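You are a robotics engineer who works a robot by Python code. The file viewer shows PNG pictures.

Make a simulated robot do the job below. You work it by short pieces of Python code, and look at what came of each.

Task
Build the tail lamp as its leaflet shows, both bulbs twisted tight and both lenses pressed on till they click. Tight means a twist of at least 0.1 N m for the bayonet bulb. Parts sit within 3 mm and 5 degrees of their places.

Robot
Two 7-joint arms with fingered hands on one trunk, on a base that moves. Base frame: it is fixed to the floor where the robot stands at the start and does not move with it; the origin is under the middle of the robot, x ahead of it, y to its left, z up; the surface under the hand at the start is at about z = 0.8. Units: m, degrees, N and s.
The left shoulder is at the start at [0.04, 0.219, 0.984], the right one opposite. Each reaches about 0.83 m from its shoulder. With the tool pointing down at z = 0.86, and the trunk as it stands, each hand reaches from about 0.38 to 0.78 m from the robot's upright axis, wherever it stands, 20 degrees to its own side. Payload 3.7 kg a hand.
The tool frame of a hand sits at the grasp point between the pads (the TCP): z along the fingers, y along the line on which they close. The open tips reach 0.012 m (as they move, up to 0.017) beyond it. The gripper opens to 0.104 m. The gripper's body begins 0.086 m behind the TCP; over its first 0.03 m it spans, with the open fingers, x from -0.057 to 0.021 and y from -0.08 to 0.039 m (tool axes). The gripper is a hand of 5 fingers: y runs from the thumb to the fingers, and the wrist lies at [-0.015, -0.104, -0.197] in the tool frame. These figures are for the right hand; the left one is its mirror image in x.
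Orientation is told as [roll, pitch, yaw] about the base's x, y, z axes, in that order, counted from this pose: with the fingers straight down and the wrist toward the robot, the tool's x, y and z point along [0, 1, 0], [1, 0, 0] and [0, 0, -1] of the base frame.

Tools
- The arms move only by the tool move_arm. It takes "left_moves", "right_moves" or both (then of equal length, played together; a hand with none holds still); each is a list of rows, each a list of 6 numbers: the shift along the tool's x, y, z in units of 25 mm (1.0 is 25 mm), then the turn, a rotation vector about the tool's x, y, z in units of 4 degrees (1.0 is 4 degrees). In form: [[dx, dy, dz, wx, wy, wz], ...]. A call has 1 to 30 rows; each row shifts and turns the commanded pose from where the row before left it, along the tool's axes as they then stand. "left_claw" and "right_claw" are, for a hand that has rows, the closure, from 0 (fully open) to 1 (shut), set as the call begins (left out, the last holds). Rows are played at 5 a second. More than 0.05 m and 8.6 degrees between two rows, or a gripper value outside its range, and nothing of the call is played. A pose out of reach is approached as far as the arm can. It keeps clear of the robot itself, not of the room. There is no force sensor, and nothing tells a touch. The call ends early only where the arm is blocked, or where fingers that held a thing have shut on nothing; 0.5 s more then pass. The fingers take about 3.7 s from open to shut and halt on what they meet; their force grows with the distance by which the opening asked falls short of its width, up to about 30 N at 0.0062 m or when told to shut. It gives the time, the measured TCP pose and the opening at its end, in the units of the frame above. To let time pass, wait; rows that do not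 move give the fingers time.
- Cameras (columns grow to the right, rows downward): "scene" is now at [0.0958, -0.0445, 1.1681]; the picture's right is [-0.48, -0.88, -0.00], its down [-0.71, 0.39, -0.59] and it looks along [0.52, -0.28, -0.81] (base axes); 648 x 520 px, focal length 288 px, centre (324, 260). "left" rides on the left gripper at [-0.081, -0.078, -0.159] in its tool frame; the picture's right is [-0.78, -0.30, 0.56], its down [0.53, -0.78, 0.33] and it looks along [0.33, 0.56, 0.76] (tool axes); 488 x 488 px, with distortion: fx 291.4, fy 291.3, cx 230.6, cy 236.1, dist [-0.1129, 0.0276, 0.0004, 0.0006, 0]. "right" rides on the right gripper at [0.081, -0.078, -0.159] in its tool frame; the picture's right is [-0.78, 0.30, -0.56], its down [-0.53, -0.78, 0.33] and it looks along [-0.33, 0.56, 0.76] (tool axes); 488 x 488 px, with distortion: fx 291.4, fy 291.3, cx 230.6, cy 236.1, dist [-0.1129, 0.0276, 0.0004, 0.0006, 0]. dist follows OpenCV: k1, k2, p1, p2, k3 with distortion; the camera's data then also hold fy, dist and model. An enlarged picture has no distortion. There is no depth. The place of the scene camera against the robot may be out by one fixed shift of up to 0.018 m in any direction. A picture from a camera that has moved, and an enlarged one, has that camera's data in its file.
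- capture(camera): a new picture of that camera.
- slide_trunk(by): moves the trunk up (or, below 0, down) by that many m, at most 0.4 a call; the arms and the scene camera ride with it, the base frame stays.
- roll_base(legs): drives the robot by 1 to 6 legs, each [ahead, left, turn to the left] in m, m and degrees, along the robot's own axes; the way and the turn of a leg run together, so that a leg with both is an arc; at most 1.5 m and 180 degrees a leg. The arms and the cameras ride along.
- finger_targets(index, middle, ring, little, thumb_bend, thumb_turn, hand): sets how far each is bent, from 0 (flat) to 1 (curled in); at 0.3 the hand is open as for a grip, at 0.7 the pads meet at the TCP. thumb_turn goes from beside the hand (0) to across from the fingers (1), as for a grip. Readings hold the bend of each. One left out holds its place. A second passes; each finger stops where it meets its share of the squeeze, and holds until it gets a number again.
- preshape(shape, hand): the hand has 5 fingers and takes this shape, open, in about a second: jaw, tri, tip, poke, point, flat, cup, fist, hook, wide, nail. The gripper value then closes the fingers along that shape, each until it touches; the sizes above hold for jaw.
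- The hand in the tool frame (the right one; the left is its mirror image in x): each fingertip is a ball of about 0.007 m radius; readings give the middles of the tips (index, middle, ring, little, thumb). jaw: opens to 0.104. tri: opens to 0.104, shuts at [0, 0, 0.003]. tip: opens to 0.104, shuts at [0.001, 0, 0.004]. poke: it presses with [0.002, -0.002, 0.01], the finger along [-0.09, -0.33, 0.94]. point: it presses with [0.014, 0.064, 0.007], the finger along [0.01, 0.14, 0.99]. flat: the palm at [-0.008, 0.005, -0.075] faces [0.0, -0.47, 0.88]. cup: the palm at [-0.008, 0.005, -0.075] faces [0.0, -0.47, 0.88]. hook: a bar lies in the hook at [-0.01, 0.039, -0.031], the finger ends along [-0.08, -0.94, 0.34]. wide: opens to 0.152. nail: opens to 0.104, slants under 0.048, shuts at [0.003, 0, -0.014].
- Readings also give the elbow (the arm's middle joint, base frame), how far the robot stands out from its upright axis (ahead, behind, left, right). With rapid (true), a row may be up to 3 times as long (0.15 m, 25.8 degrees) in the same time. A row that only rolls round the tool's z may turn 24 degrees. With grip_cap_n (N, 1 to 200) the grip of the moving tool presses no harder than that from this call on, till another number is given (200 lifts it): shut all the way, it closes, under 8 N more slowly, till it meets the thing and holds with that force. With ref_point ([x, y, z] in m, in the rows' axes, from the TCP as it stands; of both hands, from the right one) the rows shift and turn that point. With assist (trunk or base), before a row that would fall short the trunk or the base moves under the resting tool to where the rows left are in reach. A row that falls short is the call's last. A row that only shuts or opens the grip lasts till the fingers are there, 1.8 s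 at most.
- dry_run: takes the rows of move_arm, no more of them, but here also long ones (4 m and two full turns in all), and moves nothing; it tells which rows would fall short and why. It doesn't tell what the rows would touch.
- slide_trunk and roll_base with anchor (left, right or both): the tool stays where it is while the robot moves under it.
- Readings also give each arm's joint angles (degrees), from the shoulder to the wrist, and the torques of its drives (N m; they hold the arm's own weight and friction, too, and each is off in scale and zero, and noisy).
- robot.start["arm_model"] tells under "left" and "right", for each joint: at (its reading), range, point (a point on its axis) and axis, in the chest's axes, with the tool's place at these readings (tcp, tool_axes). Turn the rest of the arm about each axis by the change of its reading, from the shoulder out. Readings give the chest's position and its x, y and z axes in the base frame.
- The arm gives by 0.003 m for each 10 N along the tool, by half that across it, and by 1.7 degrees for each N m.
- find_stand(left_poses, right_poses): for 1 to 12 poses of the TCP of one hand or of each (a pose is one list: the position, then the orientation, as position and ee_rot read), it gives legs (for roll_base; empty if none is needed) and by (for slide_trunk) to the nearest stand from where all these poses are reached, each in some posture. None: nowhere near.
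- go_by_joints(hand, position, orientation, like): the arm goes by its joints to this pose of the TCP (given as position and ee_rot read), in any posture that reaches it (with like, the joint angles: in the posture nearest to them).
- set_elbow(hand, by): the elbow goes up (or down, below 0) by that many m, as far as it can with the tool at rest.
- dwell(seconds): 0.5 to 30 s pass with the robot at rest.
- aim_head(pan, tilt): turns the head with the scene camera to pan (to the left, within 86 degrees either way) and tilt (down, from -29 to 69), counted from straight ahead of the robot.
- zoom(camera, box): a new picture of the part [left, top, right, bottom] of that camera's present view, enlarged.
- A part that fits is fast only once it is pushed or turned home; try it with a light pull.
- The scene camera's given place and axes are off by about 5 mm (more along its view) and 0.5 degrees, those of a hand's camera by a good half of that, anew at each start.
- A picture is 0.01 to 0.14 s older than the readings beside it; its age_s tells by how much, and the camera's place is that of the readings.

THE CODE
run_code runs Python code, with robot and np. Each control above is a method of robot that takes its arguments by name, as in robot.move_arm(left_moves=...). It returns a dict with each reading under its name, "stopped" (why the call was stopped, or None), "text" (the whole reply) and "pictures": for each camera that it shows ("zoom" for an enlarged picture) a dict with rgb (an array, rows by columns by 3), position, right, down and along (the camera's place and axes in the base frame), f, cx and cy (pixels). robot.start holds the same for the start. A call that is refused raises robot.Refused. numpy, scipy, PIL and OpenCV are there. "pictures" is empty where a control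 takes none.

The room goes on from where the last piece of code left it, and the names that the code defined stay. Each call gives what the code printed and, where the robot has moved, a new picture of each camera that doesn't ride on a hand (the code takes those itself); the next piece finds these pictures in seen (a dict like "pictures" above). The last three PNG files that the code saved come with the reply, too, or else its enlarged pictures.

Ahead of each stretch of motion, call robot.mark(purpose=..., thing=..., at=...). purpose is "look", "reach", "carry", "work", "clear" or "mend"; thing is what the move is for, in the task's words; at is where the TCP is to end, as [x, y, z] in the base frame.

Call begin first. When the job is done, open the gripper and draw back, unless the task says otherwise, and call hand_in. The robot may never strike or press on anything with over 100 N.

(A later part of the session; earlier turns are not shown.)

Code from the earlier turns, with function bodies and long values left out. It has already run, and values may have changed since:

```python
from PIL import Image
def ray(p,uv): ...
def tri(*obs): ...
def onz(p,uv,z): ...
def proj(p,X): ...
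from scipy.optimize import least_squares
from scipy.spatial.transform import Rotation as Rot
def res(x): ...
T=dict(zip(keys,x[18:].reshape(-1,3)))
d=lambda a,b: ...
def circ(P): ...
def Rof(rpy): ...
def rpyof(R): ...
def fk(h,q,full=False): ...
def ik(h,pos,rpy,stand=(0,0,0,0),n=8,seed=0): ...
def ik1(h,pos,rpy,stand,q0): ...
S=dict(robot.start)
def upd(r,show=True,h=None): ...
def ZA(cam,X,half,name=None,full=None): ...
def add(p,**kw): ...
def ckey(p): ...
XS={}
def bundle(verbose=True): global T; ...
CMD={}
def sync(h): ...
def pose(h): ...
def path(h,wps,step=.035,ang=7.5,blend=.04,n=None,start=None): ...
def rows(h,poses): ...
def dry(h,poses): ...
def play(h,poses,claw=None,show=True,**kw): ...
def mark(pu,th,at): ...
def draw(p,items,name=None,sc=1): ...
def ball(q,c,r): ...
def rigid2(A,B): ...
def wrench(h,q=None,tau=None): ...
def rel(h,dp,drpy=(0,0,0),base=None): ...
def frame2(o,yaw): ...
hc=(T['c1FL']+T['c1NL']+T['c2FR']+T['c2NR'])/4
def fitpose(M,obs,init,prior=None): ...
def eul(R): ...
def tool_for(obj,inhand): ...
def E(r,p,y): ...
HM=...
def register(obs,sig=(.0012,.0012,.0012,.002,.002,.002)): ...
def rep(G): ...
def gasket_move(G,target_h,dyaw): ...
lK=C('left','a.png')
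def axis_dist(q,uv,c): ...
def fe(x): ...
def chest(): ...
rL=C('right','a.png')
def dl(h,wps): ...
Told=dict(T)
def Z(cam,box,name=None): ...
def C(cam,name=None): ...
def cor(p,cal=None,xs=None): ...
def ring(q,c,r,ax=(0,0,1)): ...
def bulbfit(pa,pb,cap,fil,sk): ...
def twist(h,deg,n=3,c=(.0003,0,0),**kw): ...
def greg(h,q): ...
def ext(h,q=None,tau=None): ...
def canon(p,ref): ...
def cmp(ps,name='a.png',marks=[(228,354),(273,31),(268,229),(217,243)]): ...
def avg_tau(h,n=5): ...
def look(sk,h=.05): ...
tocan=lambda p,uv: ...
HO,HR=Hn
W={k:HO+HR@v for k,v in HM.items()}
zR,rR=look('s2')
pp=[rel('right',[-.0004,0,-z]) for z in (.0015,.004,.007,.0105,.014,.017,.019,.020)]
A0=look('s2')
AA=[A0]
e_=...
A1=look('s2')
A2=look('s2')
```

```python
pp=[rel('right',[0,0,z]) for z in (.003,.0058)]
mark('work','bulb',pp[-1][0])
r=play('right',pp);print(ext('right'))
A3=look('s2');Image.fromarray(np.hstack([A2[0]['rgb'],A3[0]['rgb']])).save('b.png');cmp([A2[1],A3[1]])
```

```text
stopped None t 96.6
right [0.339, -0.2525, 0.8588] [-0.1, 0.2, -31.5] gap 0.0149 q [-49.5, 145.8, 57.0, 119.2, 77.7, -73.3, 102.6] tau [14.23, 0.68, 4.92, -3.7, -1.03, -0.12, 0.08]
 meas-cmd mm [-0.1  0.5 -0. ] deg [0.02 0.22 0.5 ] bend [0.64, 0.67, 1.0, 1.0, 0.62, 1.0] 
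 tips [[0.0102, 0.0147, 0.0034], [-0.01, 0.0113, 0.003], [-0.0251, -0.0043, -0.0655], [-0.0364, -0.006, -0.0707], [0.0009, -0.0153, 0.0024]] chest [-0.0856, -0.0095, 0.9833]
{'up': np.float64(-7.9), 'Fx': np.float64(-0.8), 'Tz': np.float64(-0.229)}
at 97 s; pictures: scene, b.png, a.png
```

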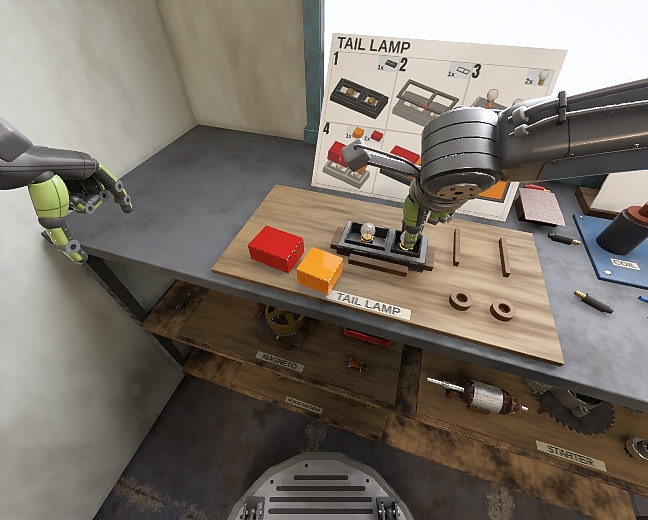

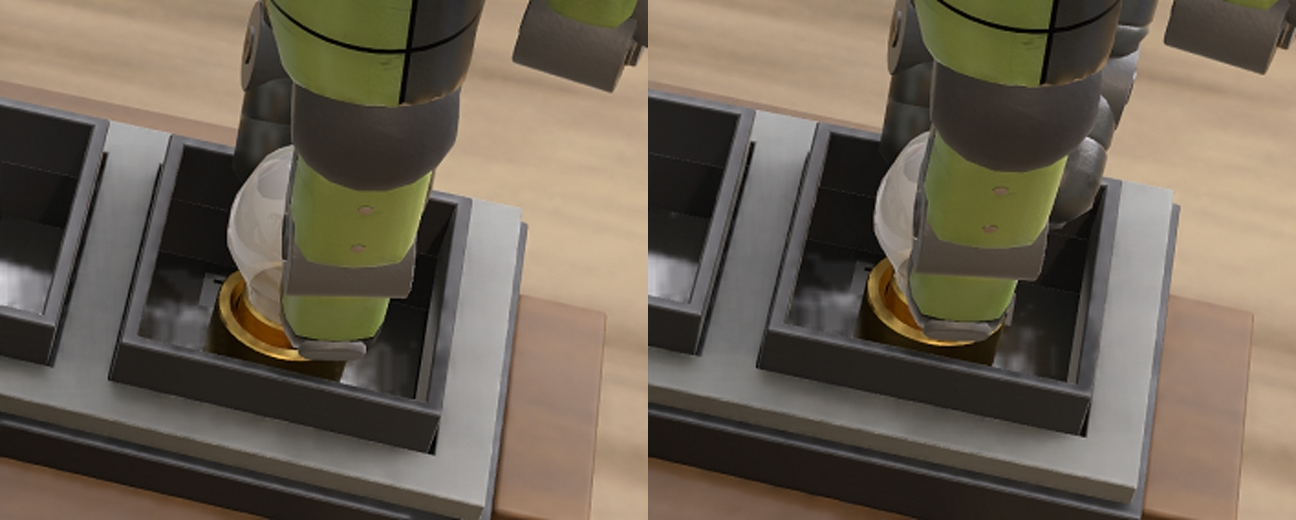

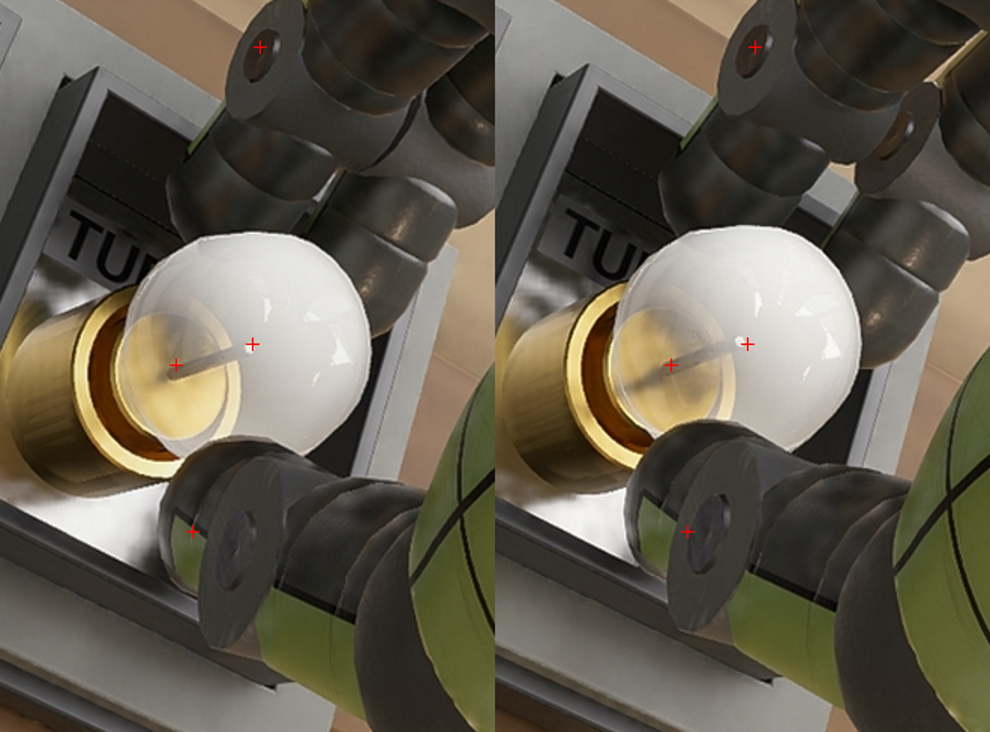

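```python
tauA=np.array(S['right_joint torques'][4:])
t1=rel('right',[0,0,-.0035])
mark('clear','bulb',t1[0])
r=play('right',[t1],show=False);print(S['right_joint torques'][4:],ext('right'))
r=play('right',[t1],claw=.6);print(ext('right'))
def campred(h,p,R):
    ref={'left':lK,'right':rL}[h];m=1 if h=='right' else -1
    q=dict(ref);q['position']=p+R@[m*.081,-.078,-.159];q['right']=R@[-.78,.3*m,-.56*m];q['down']=R@[-.53*m,-.78,.33];q['along']=R@[-.33*m,.56,.76];return q
park=(np.array([.21,-.44,.92]),Rof([0,0,35]))
print(proj(campred('right',*park),np.array([W[k] for k in ['hFL','hNL','hFR','hNR']])))
pp=path('right',[(t1[0]+[0,0,.045],[0,0,-27]),park],step=.035,blend=.03)
r=dry('right',pp)
if 'every row' in r['text']:
    mark('clear','bulb',park[0])
    r=play('right',pp,claw=.2);print(ext('right'))
sS=C('scene');rS=C('right','a.png')
zS1=ZA('scene',hc,.10,'b.png',sS)
zS2=ZA('scene',[.35,-.062,.83],.095,'c.png',sS)
```

```text
[-1.15, 0.22, 0.18] {'up': np.float64(-8.7), 'Fx': np.float64(-2.4), 'Tz': np.float64(-0.256)}
stopped None t 99.2
right [0.3402, -0.2544, 0.855] [0.0, 0.3, -32.0] gap 0.0423 q [-49.7, 145.9, 56.7, 119.2, 77.4, -73.2, 103.3] tau [13.34, 0.86, 4.19, -2.45, -0.65, -0.17, -0.24]
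 meas-cmd mm [ 1.1 -1.4 -0.3] deg [ 0.16  0.25 -0.  ] bend [0.54, 0.54, 0.95, 0.96, 0.53, 1.0] 
 tips [[0.0086, 0.028, 0.0036], [-0.0089, 0.0274, 0.0038], [-0.0248, -0.0071, -0.0563], [-0.0357, -0.0078, -0.0622], [-0.0002, -0.0295, 0.0024]] chest [-0.0856, -0.0098, 0.9829]
{'up': np.float64(-3.4), 'Fx': np.float64(0.4), 'Tz': np.float64(0.057)}
[[210.5305  70.8981]
 [164.899   48.6485]
 [212.9289 151.7114]
 [157.8466 132.7085]]
12 every row is in reach
right fingertips at the last pose, as now bent (base frame): [[0.228, -0.417, 0.916], [0.239, -0.432, 0.916], [0.219, -0.465, 0.975], [0.225, -0.475, 0.981], [0.187, -0.457, 0.917]]
stopped None t 102.7
right [0.2108, -0.441, 0.9198] [0.1, -0.2, 35.0] gap 0.0817 q [-33.1, 92.1, 57.6, 109.6, 114.9, -77.9, -22.4] tau [7.31, 9.63, 5.29, -0.84, 0.41, 0.68, -0.17]
 meas-cmd mm [ 0.8 -1.  -0.2] deg [ 0.2  -0.11  0.  ] bend [0.38, 0.38, 0.95, 0.96, 0.39, 0.98] 
 tips [[0.0085, 0.0488, 0.0046], [-0.0091, 0.0487, 0.0043], [-0.0248, -0.0071, -0.0563], [-0.0357, -0.0078, -0.0622], [0.0004, -0.0497, 0.0028]] chest [-0.0858, -0.0089, 0.9843]
{'up': np.float64(-0.6), 'Fx': np.float64(0.3), 'Tz': np.float64(-0.057)}
at 103 s; pictures: scene, a.png, b.png, c.png
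```

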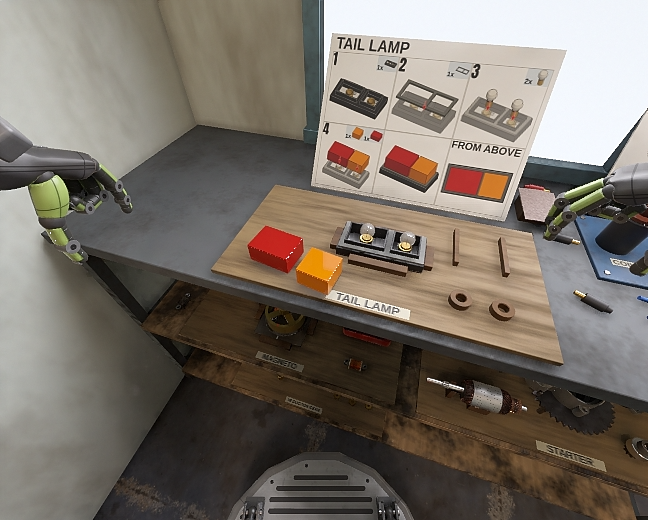

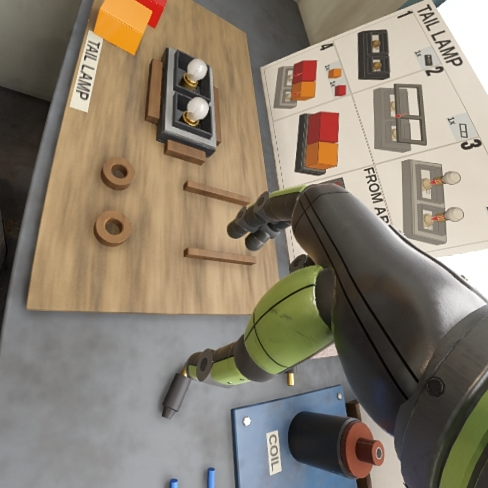

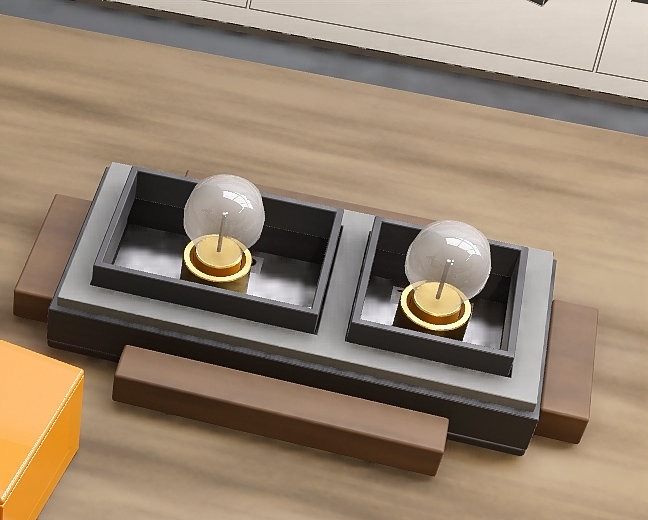

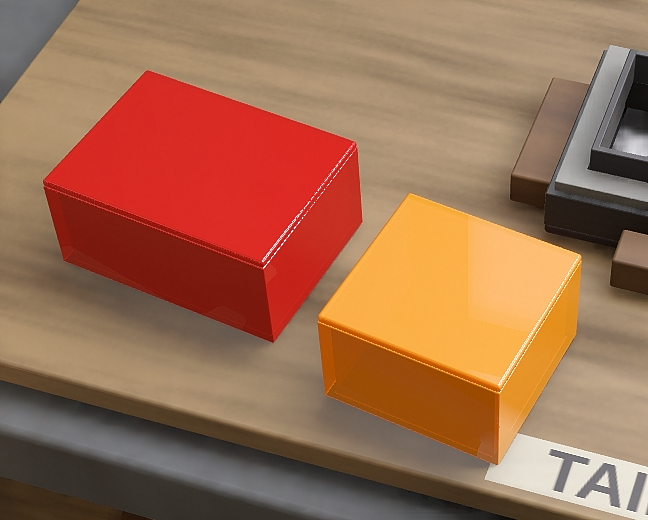

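```python
Tl={k:Told[k] for k in Told if k[0] in 'ra'};T.update(Tl)
register([(zS2,dict(rFL=(148,70),rFR=(357,143),rNR=(264,267),rNL=(42,181),aFL=(411,194),aFR=(582,255),aNR=(499,391),aNL=(317,320)))],(.003,.003,.003,.003,.003,.003))
Hn=fitpose(HM,[(zS1,dict(c1FL=(133,167),c1NL=(92,263),c1FR=(342,210),c1NR=(319,314),c2FL=(375,216),c2NL=(351,321),c2FR=(527,247),c2NR=(514,357),s1=(217,259),s2=(435,305)))],(HO,HR),prior=np.array([.01,.01,.0001,.0001,.0001,.1]));rep(Hn)
HO,HR=Hn;W={k:HO+HR@v for k,v in HM.items()};print(HO,eul(HR))
for a,b in [('rNL','rFL'),('rNR','rFR'),('rFR','rFL'),('rNR','rNL'),('aNL','aFL'),('aNR','aFR'),('aFR','aFL'),('aNR','aNL')]: print(a,b,d(a,b))
rc=np.mean([T['r'+k] for k in ('FL','FR','NL','NR')],0);ac=np.mean([T['a'+k] for k in ('FL','FR','NL','NR')],0);print(rc,ac)
st=(-.086,-.009,-12,0);q=np.array(S['left_joint angles'])
for pos,yw in [(rc,-37.7),(W['s1']+[0,0,.03],-30),(ac+[0,0,.06],-80),(ac,-128.3),(W['s2']+[0,0,.08],-60),(W['s2']+[0,0,.08],-30),(W['s2']+[0,0,.03],-30)]:
    q,e,el=ik1('left',pos,[0,0,yw],st,q);print(yw,q.round(),round(e,2))
tg=np.r_[rc[:2]+[.0025,-.0005],.838]
mark('reach','red lens',tg)
r=upd(robot.preshape(shape='tri',hand='left'),False);sync('left')
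pp=path('left',[(tg+[0,0,.05],[0,0,-37.7]),(tg,[0,0,-37.7])],step=.03,blend=.03)
r=dry('left',pp)
if 'every row' in r['text']:
    r=play('left',pp,claw=.24);print(ext('left'))
sT=C('scene');lT=C('left');p_,R_=pose('left')
zT1=ZA('scene',p_,.075,'b.png',sT)
lT1=ZA('left',p_,.065,'c.png',lT)
```

```text
reg scene [ 2.4 -0.6 -0.8] [-0.1  -0.03 -0.1 ] res [-1.4  0.3  1.4 -0.5 -1.3 -1.   1.   1.  -0.9  0.2  0.3  1.4  0.7 -0.1  0.1 -1.2]
rms px 0.86 max 2.1
in housing frame mm [ 1.3 -1.4 -0. ] [ 0. -0.  1.]
[ 0.3589 -0.2173  0.84  ] [ 0.   -0.   60.58]
rNL rFL (np.float64(55.4), np.float64(-37.39))
rNR rFR (np.float64(56.0), np.float64(-37.92))
rFR rFL (np.float64(76.0), np.float64(52.59))
rNR rNL (np.float64(75.5), np.float64(52.11))
aNL aFL (np.float64(53.9), np.float64(-38.53))
aNR aFR (np.float64(53.6), np.float64(-38.35))
aFR aFL (np.float64(55.5), np.float64(51.46))
aNR aNL (np.float64(55.6), np.float64(51.77))
[ 0.3822 -0.0326  0.8445] [ 0.3181 -0.0962  0.8446]
-37.7 [ 85.  39. -73. 117.  64. -81.  51.] 0.0
-30 [ 96.   9. -83.  95.  62. -83.  68.] 0.0
-80 [ 89.  30. -66. 109.  90. -76.  12.] 0.0
-128.3 [ 81.  23. -67.  91. 110. -85. -48.] 0.0
-60 [ 95.   2. -74.  84.  73. -77.  35.] 0.0
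-30 [106.  -3. -85.  84.  71. -83.  70.] 0.0
-30 [103.  -2. -91.  87.  67. -79.  75.] 0.0
12 every row is in reach
left fingertips at the last pose, as now bent (base frame): [[0.424, -0.075, 0.834], [0.434, -0.061, 0.833], [0.394, -0.01, 0.892], [0.4, 0.0, 0.899], [0.337, 0.002, 0.836]]
stopped None t 107.0
left [0.3844, -0.033, 0.8366] [-0.2, 0.0, -37.6] gap 0.0782 q [81.0, 39.3, -69.4, 117.7, 62.3, -82.3, 49.5] tau [12.79, 1.91, 6.47, -0.38, -0.29, 0.61, -0.11]
 meas-cmd mm [-0.3  0.1 -1.4] deg [-0.16  0.12  0.1 ] bend [0.39, 0.4, 0.95, 0.96, 0.41, 0.99] 
 tips [[-0.0079, 0.047, 0.0033], [0.0092, 0.0461, 0.0039], [0.025, -0.0066, -0.0549], [0.0358, -0.0076, -0.0623], [0.0002, -0.0471, 0.0037]] chest [-0.086, -0.0105, 0.9844]
{'up': np.float64(1.2), 'Fx': np.float64(0.1), 'Tz': np.float64(-0.073)}
at 107 s; pictures: scene, b.png, c.png
```

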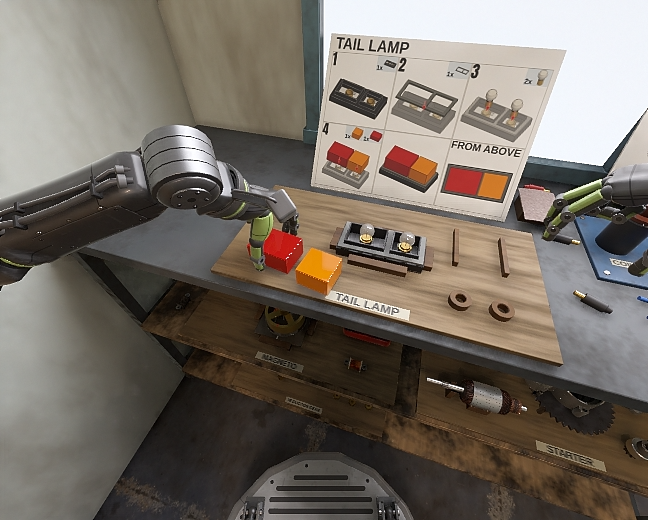

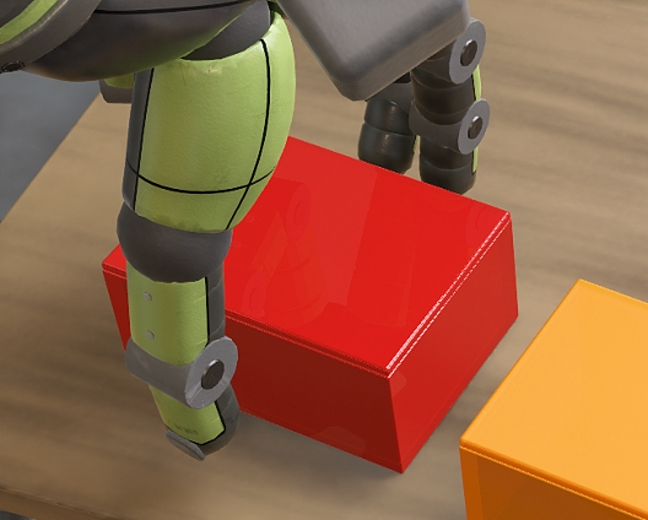

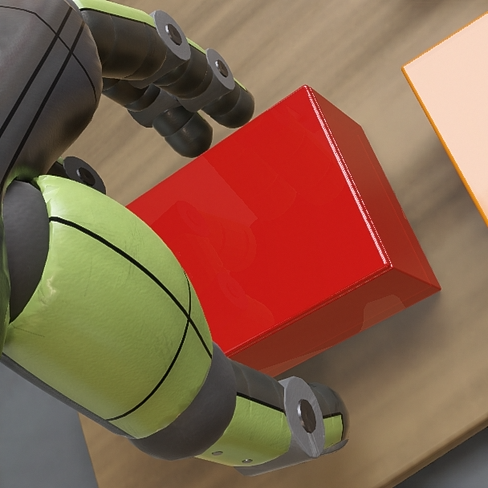

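```python
def box(a,b,h=35):
    M={}
    for k,(x,y) in dict(FL=(1,-1),FR=(-1,-1),NL=(1,1),NR=(-1,1)).items():
        M[k]=np.array([x*a/2,y*b/2,0])/1000;M[k+'b']=np.array([x*a/2,y*b/2,-h])/1000
    return M
RM=box(76,55.8)
L=fitpose(RM,[(lT1,dict(FR=(306,84),NR=(393,267),NRb=(442,289),FRb=(361,127)))],frame2(rc,52.3),prior=np.array([.01,.01,.0005,.002,.002,.02]));print(L[0],eul(L[1]),(R_.T@(L[0]-p_)*1000).round(1))
lo=R_.T@(L[0]-p_)
if np.abs(lo[:2]).max()<.006:
    p0,Rc=CMD['left'];t1=(p0+Rc@[lo[0]+.0015,lo[1]-.0005,0],Rc)
    mark('reach','red lens',t1[0])
    r=play('left',[t1]*6,claw=1,grip_cap_n=24);print(ext('left'))
    if .048<r['left_finger_gap']<.06:
        tg=np.r_[W['s1'][:2]+(t1[0][:2]-rc[:2]),.8735];yw=eul(HR)[2]-90
        pp=path('left',[(t1[0]+[0,0,.068],Rc),(tg+[0,0,.042],[0,0,yw]),(tg,[0,0,yw])],step=.025,blend=.02)
        for p,R in pp: print((HR.T@(p-tg)*1000).round())
        mark('carry','red lens',tg)
        r=play('left',pp);print(ext('left'))
sT=C('scene');lT=C('left');rT=C('right');p_,R_=pose('left')
zT1=ZA('scene',W['s1']+[0,0,.02],.08,'a.png',sT)
lT1=ZA('left',W['s1']+[-.015,-.02,.02],.07,'b.png',lT)
rT1=ZA('right',W['s1']+[-.005,-.01,.02],.075,'c.png',rT)
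```

```text
rms px 0.58 max 1.2
[ 0.3831 -0.031   0.8443] [-0.03 -0.02 52.64] [ 0.8 -2.2 -7.7]
stopped None t 108.7
left [0.383, -0.0298, 0.837] [-0.2, 0.0, -37.6] gap 0.0505 q [80.9, 39.8, -69.2, 118.3, 62.5, -82.4, 49.6] tau [12.12, 0.84, 5.82, -0.49, -0.35, 0.78, -0.03]
 meas-cmd mm [-0.9 -0.1 -1. ] deg [-0.16  0.12  0.1 ] bend [0.5, 0.5, 0.96, 0.98, 0.5, 1.0] 
 tips [[-0.0088, 0.033, 0.004], [0.0096, 0.033, 0.0038], [0.0249, -0.0071, -0.0573], [0.0365, -0.0081, -0.0645], [-0.0005, -0.0327, 0.0027]] chest [-0.0859, -0.0105, 0.9844]
{'up': np.float64(-0.3), 'Fx': np.float64(0.5), 'Tz': np.float64(-0.014)}
[143.  70. -28.]
[143.  70. -12.]
[143.  70.  12.]
[137.  67.  32.]
[115.  57.  34.]
[94. 46. 36.]
[73. 36. 37.]
[52. 25. 39.]
[30. 15. 40.]
[ 9.  5. 41.]
[ 0.  0. 24.]
[0. 0. 8.]
[-0.  0. -0.]
stopped None t 111.7
left [0.374, -0.189, 0.8717] [-0.1, 0.3, -29.5] gap 0.0461 q [91.4, 9.1, -75.5, 95.3, 58.8, -89.6, 65.0] tau [14.57, 0.4, 6.29, -0.06, -0.54, 0.57, 0.01]
 meas-cmd mm [-0.9  0.  -1.8] deg [ 0.06  0.31 -0.08] bend [0.51, 0.51, 1.0, 1.0, 0.55, 1.0] 
 tips [[-0.0087, 0.0311, 0.0042], [0.0086, 0.0315, 0.0033], [0.0251, -0.0046, -0.064], [0.0374, -0.0049, -0.0712], [-0.0005, -0.0327, 0.0027]] chest [-0.0855, -0.0112, 0.9829]
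{'up': np.float64(-0.6), 'Fx': np.float64(0.2), 'Tz': np.float64(0.052)}
at 112 s; pictures: scene, a.png, b.png, c.png
```

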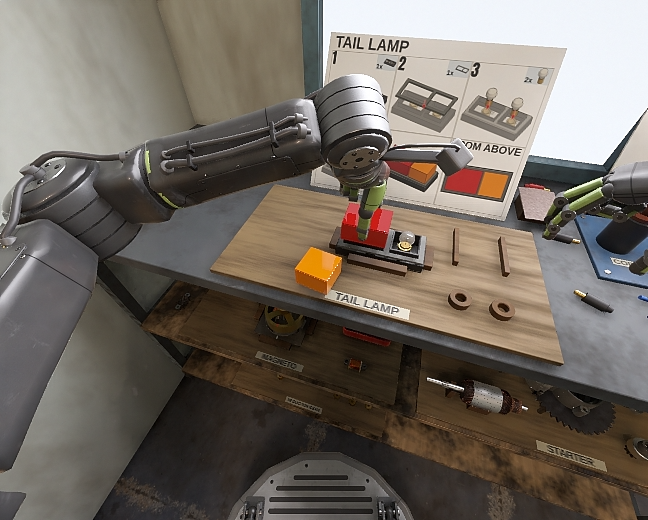

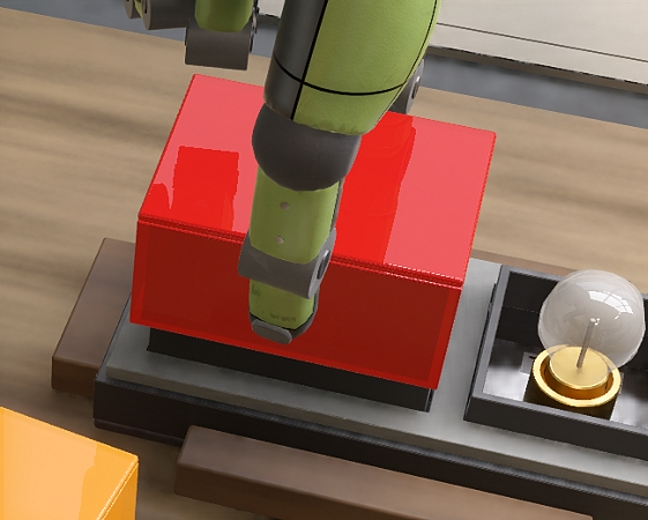

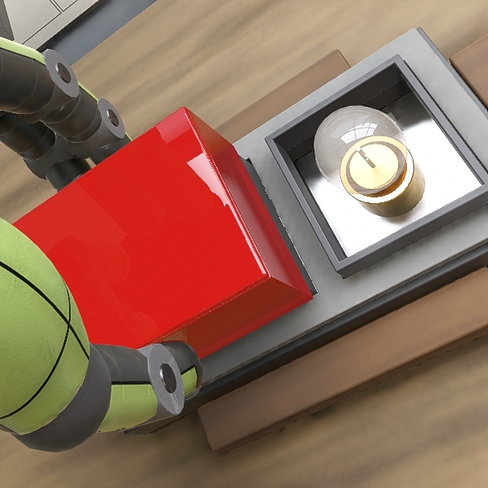

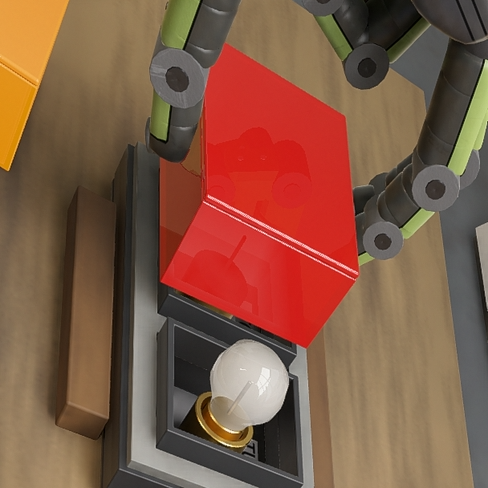

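```python
def joint(M,init,obs):
    # obs: (picture, housing picks, part picks); fits part pose and per-picture pose errors together
    o0,Ri=init;keys=[ckey(p) for p,_,_ in obs];n=len(obs)
    def f(x):
        R=Rot.from_rotvec(x[3:6]).as_matrix()@Ri;r=[x[6:]/np.tile([.002,.002,.002,.003,.003,.003],n)]
        for i,(p,hd,pd) in enumerate(obs):
            q=cor(p,None,{keys[i]:x[6+6*i:12+6*i]})
            r.append((proj(q,np.array([W[k] for k in hd]))-np.array(list(hd.values()))).ravel())
            r.append((proj(q,np.array([M[k] for k in pd])@R.T+o0+x[:3])-np.array(list(pd.values()))).ravel())
        return np.concatenate(r)
    s_=least_squares(f,np.zeros(6+6*n),x_scale=.001,loss='soft_l1');print('rms',np.sqrt(np.mean(s_.fun[6*n:]**2)).round(2),'max',np.abs(s_.fun[6*n:]).max().round(1))
    for i,k in enumerate(keys):XS[k]=s_.x[6+6*i:12+6*i]
    return o0+s_.x[:3],Rot.from_rotvec(s_.x[3:6]).as_matrix()@Ri
def lensrep(L,cx):
    b=HR.T@(L[0]+L[1]@[0,0,-.035]-HO)*1000-[cx,0,0];print('rim centre vs collar top mm',b.round(1),'angles',eul(HR.T@L[1]));return b
ob=[(zT1,dict(c2FL=(502,264),c2NL=(470,395),s2=(577.5,378),hNL=(95,376)),dict(FL=(195,73),FR=(496,131),NR=(463,284),NL=(138,216),NRb=(436,391),NLb=(129,322))),
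(lT1,dict(c2FL=(264,137),c2FR=(397,53),c2NL=(336,267),s2=(377,169),hFR=(421,27)),dict(FR=(185,106),NR=(269,278),NRb=(313,298),FRb=(234,146))),
(rT1,dict(c2NL=(168,317),c2NR=(165,427),c2FR=(303,477),c2FL=(298,376),s2=(224,420),hNL=(128,144)),dict(NR=(203,198),FR=(359,277),FL=(345,115),NRb=(160,280),FRb=(305,348)))]
for o in (ob[:2],ob[1:],ob):
    L=joint(RM,(W['s1']+[0,0,.048],HR),o);lensrep(L,29.0)
```

```text
rms 1.21 max 3.4
rim centre vs collar top mm [1.7 2.6 4.8] angles [-1.06 -0.47  0.7 ]
rms 1.5 max 6.0
rim centre vs collar top mm [2.4 2.2 5. ] angles [-0.93 -1.52  0.59]
rms 1.56 max 6.3
rim centre vs collar top mm [1.9 2.4 4.9] angles [-0.94 -1.01  0.76]
at 112 s; pictures: none, as the robot has not moved
```

```python
def lens_to(L,cx,z,gain=1.0):
    b=L[0]+L[1]@[0,0,-.035];dR=Rot.from_rotvec(gain*Rot.from_matrix(HR@L[1].T).as_rotvec()).as_matrix();p0,Rc=CMD['left']
    return HO+HR@np.array([cx,0,z])/1000+dR@(p0-b),dR@Rc
tp=lens_to(L,29.0,1.5,.8)
mark('carry','red lens',tp[0])
r=play('left',path('left',[tp],n=2));print(ext('left'))
def look3(c):
    return ZA('scene',c+[0,0,.02],.08,'a.png'),ZA('left',c+[-.015,-.02,.02],.07,'b.png'),ZA('right',c+[-.005,-.01,.02],.075,'c.png')
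zT1,lT1,rT1=look3(W['s1'])
```

```text
stopped None t 112.7
left [0.3767, -0.1924, 0.8699] [-1.0, 0.9, -30.2] gap 0.0461 q [90.9, 8.9, -75.1, 94.0, 59.3, -88.6, 63.8] tau [15.38, -0.02, 6.02, -0.48, -0.44, 0.56, -0.07]
 meas-cmd mm [ 0.1 -0.7 -0.1] deg [-0.08  0.22 -0.17] bend [0.51, 0.51, 1.0, 1.0, 0.55, 1.0] 
 tips [[-0.0087, 0.0311, 0.0042], [0.0086, 0.0315, 0.0033], [0.0251, -0.0046, -0.064], [0.0374, -0.0049, -0.0712], [-0.0005, -0.0327, 0.0027]] chest [-0.0855, -0.0112, 0.9829]
{'up': np.float64(0.3), 'Fx': np.float64(0.1), 'Tz': np.float64(-0.025)}
at 113 s; pictures: scene, a.png, b.png, c.png
```

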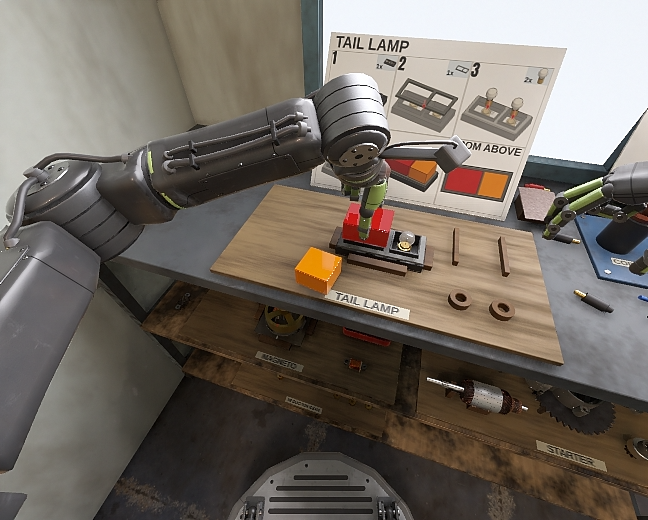

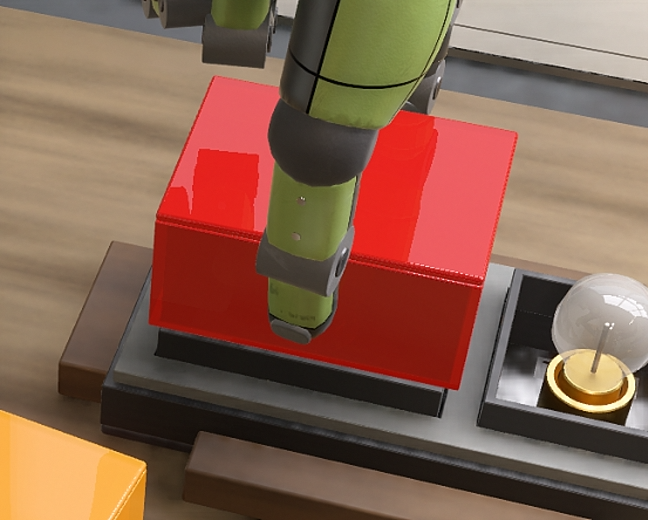

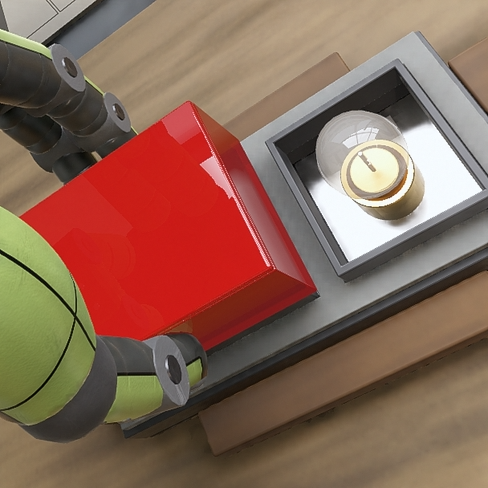

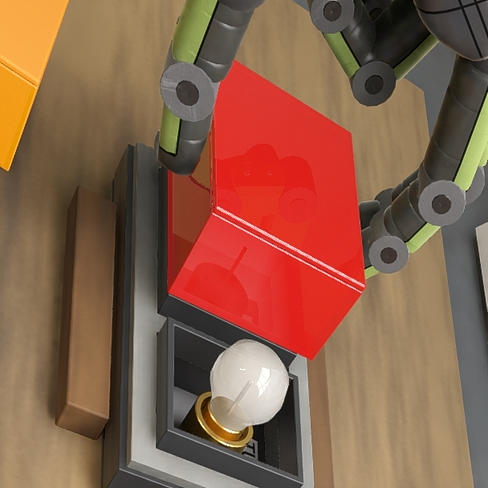

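```python
ob=[(zT1,dict(c2FL=(516,267),c2NL=(483,400),s2=(592,382),hNL=(103,381)),dict(FL=(214,75),FR=(518,131),NR=(484,283),NL=(156,217),NRb=(457,391),NLb=(148,324))),
(lT1,dict(c2FL=(265,140),c2FR=(397,57),c2NL=(337,270),s2=(377.5,172.5),hFR=(420,31)),dict(FR=(189,99),NR=(274,271),NRb=(317,291),FRb=(238,139))),
(rT1,dict(c2NL=(168,317),c2NR=(165,427),c2FR=(303,477),c2FL=(298,376),s2=(224,420),hNL=(128,144)),dict(NR=(212,210),FR=(366,290),FL=(351,133),NRb=(168,291),FRb=(312,360)))]
for o in (ob[:2],ob[1:],ob):
    L=joint(RM,(W['s1']+[0,0,.048],HR),o);b=lensrep(L,29.0)
if np.abs(b[:2]).max()<1.2:
    pp=[lens_to(L,29.0,z,.5) for z in (1.0,-1.0,-3.5)]
    mark('carry','red lens',pp[-1][0])
    r=play('left',pp);print(ext('left'))
    zT1,lT1,rT1=look3(W['s1'])
```

```text
rms 1.26 max 4.7
rim centre vs collar top mm [-0.3 -0.6  3.2] angles [-0.76  0.25  0.38]
rms 1.7 max 5.9
rim centre vs collar top mm [ 0.1 -1.6  2.9] angles [-0.65 -0.46 -0.06]
rms 1.65 max 6.3
rim centre vs collar top mm [-0.2 -1.4  2.7] angles [-0.66 -0.08  0.22]
at 113 s; pictures: none, as the robot has not moved
```

```python
L=(L[0]+HR@[0,.0002,0],L[1])
pp=[lens_to(L,29.0,z,.5) for z in (1.8,0.3,-1.7,-4)]
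mark('carry','red lens',pp[-1][0])
r=play('left',pp);print(ext('left'))
zT1,lT1,rT1=look3(W['s1'])
```

```text
stopped None t 113.7
left [0.377, -0.1922, 0.8624] [-1.0, 0.9, -30.2] gap 0.0461 q [90.1, 9.2, -75.6, 94.7, 58.5, -88.3, 64.3] tau [15.08, -0.34, 6.15, -0.48, -0.48, 0.72, 0.02]
 meas-cmd mm [ 1.2 -1.2 -0.9] deg [-0.21 -0.08 -0.06] bend [0.51, 0.51, 1.0, 1.0, 0.55, 1.0] 
 tips [[-0.0087, 0.0311, 0.0042], [0.0086, 0.0315, 0.0033], [0.0251, -0.0046, -0.064], [0.0374, -0.0049, -0.0712], [-0.0005, -0.0327, 0.0027]] chest [-0.0854, -0.0112, 0.9829]
{'up': np.float64(-0.7), 'Fx': np.float64(0.8), 'Tz': np.float64(0.038)}
at 114 s; pictures: scene, a.png, b.png, c.png
```

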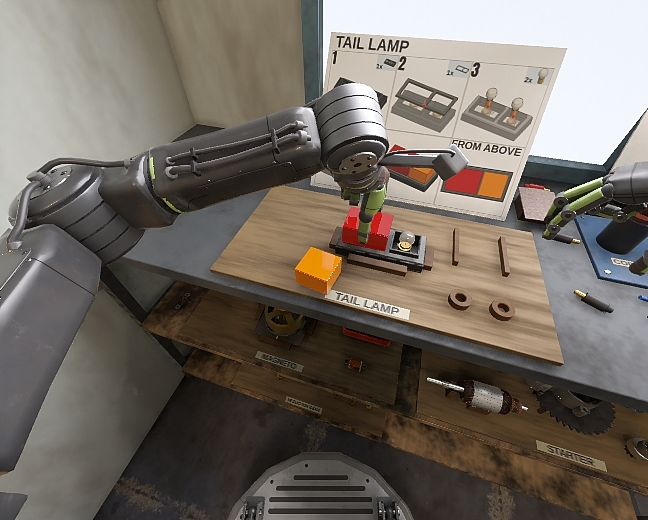

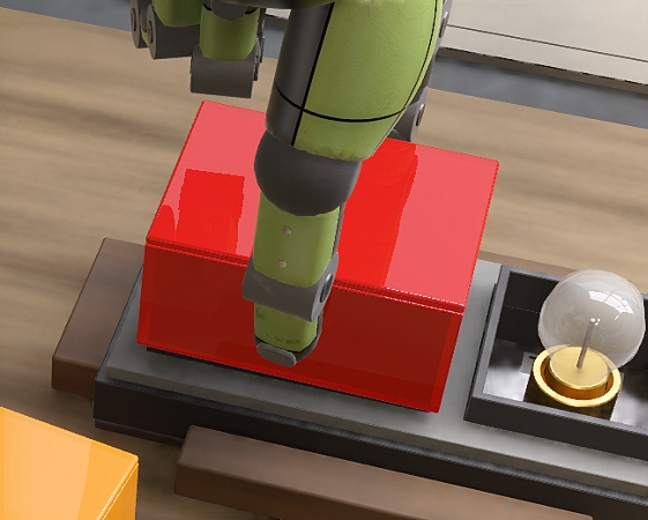

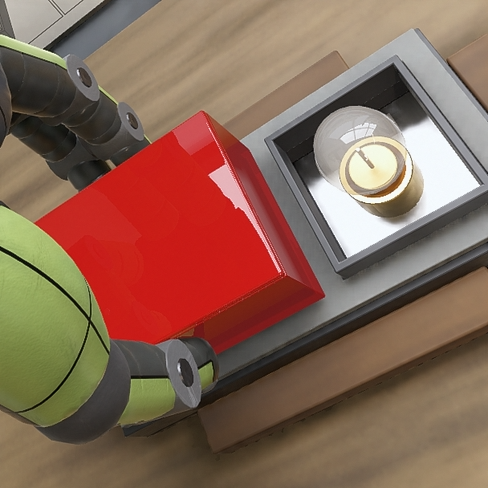

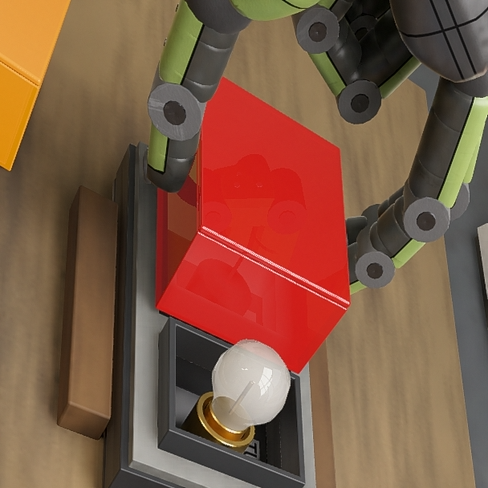

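```python
LZ=CMD['left']
mark('work','red lens',LZ[0]+[0,0,-.011])
sn=[]
for dz in ([.002,.005],[.008],[.011]):
    r=play('left',[rel('left',[0,0,-z],base=LZ) for z in dz]);print(ext('left'));sn.append(ZA('right',W['s1']+[-.005,-.01,.02],.075,None,rT))
    if r['stopped']:break
zT1,lT1,rT1=look3(W['s1'])
Image.fromarray(np.hstack([p['rgb'][150:420,120:380] for p in sn])).resize((520*len(sn),540),Image.BICUBIC).save('c.png')
```

```text
stopped None t 114.4
left [0.3752, -0.1917, 0.8599] [-1.0, 0.7, -30.1] gap 0.0461 q [89.8, 9.3, -75.7, 94.9, 58.2, -88.0, 64.4] tau [12.79, 0.54, 5.18, -0.06, -0.25, 0.55, -0.01]
 meas-cmd mm [-0.6 -0.7  1.6] deg [-0.31 -0.25  0.04] bend [0.51, 0.51, 1.0, 1.0, 0.55, 1.0] 
 tips [[-0.0087, 0.0311, 0.0042], [0.0086, 0.0315, 0.0033], [0.0251, -0.0046, -0.064], [0.0374, -0.0049, -0.0712], [-0.0005, -0.0327, 0.0027]] chest [-0.0856, -0.011, 0.983]
{'up': np.float64(2.0), 'Fx': np.float64(0.7), 'Tz': np.float64(0.038)}
stopped None t 115.0
left [0.3768, -0.1904, 0.8575] [-1.0, 0.6, -30.0] gap 0.0464 q [89.6, 9.4, -75.8, 95.0, 57.9, -87.9, 64.5] tau [11.94, 0.13, 4.71, -0.74, 0.05, 0.29, -0.12]
 meas-cmd mm [1.  0.6 2.2] deg [-0.36 -0.34  0.14] bend [0.51, 0.51, 1.0, 1.0, 0.55, 1.0] 
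 tips [[-0.0087, 0.0311, 0.0042], [0.0086, 0.0315, 0.0033], [0.0251, -0.0046, -0.064], [0.0374, -0.0049, -0.0712], [-0.0005, -0.0327, 0.0027]] chest [-0.0858, -0.0109, 0.983]
{'up': np.float64(5.7), 'Fx': np.float64(0.3), 'Tz': np.float64(-0.034)}
stopped None t 115.6
left [0.3768, -0.1905, 0.8571] [-1.0, 0.7, -30.0] gap 0.0464 q [89.6, 9.2, -75.8, 94.7, 57.9, -87.9, 64.3] tau [10.88, -0.48, 2.49, -0.1, 0.34, -0.39, -0.15]
 meas-cmd mm [1.  0.5 4.8] deg [-0.31 -0.26  0.14] bend [0.51, 0.51, 1.0, 1.0, 0.55, 1.0] 
 tips [[-0.0087, 0.0311, 0.0042], [0.0086, 0.0315, 0.0033], [0.0251, -0.0046, -0.064], [0.0374, -0.0049, -0.0712], [-0.0005, -0.0327, 0.0027]] chest [-0.0856, -0.0111, 0.9833]
{'up': np.float64(11.1), 'Fx': np.float64(-1.3), 'Tz': np.float64(0.072)}
at 116 s; pictures: scene, a.png, b.png, c.png
```

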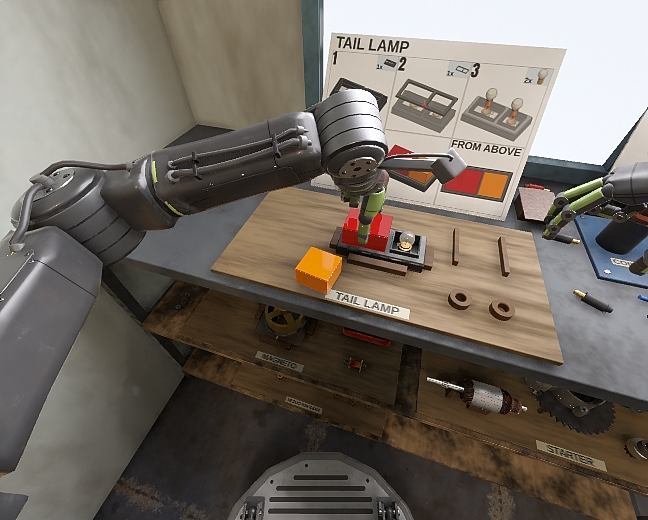

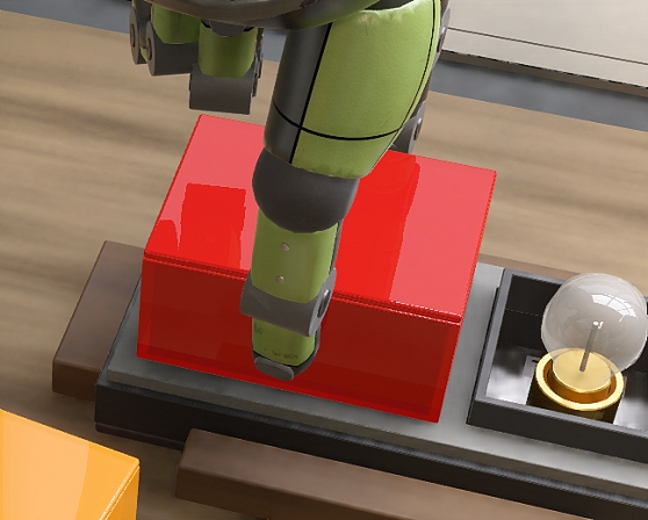

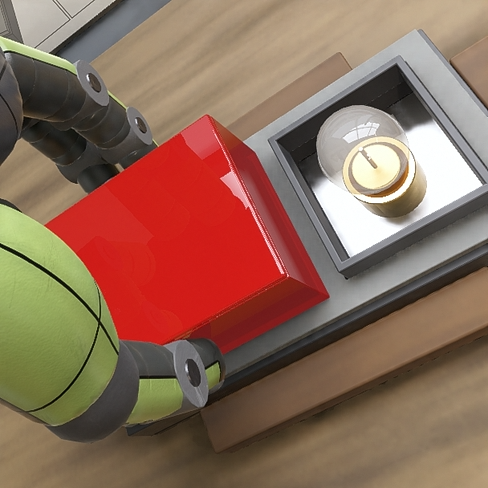

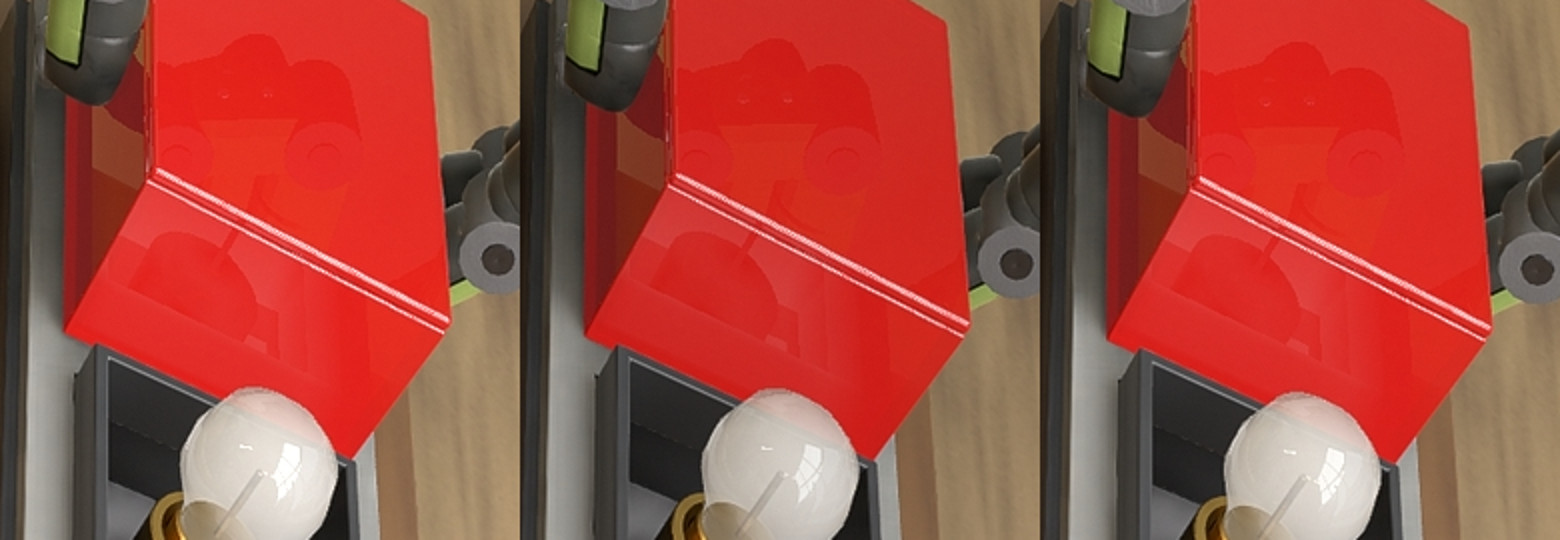

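```python
ob=[(zT1,dict(c2FL=(505,268),c2NL=(473,399),s2=(580.5,381.5),hNL=(96,380)),dict(FL=(201,113),FR=(496,171),NR=(464,322),NL=(144,254),NRb=(438,423),NLb=(136,356))),
(lT1,dict(c2FL=(267,138),c2FR=(398,55),c2NL=(339,266),s2=(379,170),hFR=(420,28)),dict(FR=(207,113),NR=(288,278),NRb=(330,297)))]
L=joint(RM,(W['s1']+[0,0,.04],HR),ob);b=lensrep(L,29.0)
r=play('left',[rel('left',[0,0,-.0145],base=LZ)]);print(ext('left'))
v0=ZA('scene',W['s1']+[0,0,.01],.08,None,sT);w0=ZA('right',W['s1']+[-.005,-.01,.02],.075,None,rT)
pp=[rel('left',[0,0,-z],base=LZ) for z in (.009,.004,.0005)]
mark('work','red lens',pp[-1][0])
r=play('left',pp);print(ext('left'))
v1=ZA('scene',W['s1']+[0,0,.01],.08,None,sT);w1=ZA('right',W['s1']+[-.005,-.01,.02],.075,None,rT)
Image.fromarray(np.hstack([v0['rgb'],v1['rgb']])).save('a.png');Image.fromarray(np.hstack([w0['rgb'],w1['rgb']])).save('b.png')
```

```text
rms 1.41 max 5.6
rim centre vs collar top mm [ 0.1 -0.  -7.7] angles [-0.97 -0.01  0.3 ]
stopped None t 116.1
left [0.3759, -0.1917, 0.858] [-0.9, 0.6, -30.0] gap 0.0465 q [89.5, 9.2, -75.9, 94.7, 57.7, -87.9, 64.3] tau [7.96, -0.55, 1.74, -0.8, 0.62, -0.35, -0.22]
 meas-cmd mm [ 0.1 -0.7  9.2] deg [-0.27 -0.39  0.14] bend [0.51, 0.51, 1.0, 1.0, 0.55, 1.0] 
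 tips [[-0.0087, 0.0311, 0.0042], [0.0086, 0.0315, 0.0033], [0.0251, -0.0046, -0.064], [0.0374, -0.0049, -0.0712], [-0.0005, -0.0327, 0.0027]] chest [-0.086, -0.011, 0.9833]
{'up': np.float64(13.4), 'Fx': np.float64(-0.7), 'Tz': np.float64(-0.021)}
stopped None t 117.1
left [0.3756, -0.1922, 0.8612] [-0.8, 1.3, -30.1] gap 0.0454 q [90.0, 8.9, -75.5, 94.3, 58.5, -88.6, 64.0] tau [15.67, 0.46, 7.07, -0.55, -0.49, 0.5, 0.0]
 meas-cmd mm [-0.2 -1.2 -1.6] deg [0.17 0.16 0.04] bend [0.5, 0.51, 1.0, 1.0, 0.55, 1.0] 
 tips [[-0.0092, 0.0316, 0.0043], [0.0086, 0.0315, 0.0033], [0.0242, -0.0033, -0.0661], [0.0374, -0.0049, -0.0712], [0.0001, -0.0319, 0.0031]] chest [-0.0855, -0.0124, 0.9829]
{'up': np.float64(0.1), 'Fx': np.float64(0.0), 'Tz': np.float64(0.063)}
at 117 s; pictures: scene, a.png, b.png
```

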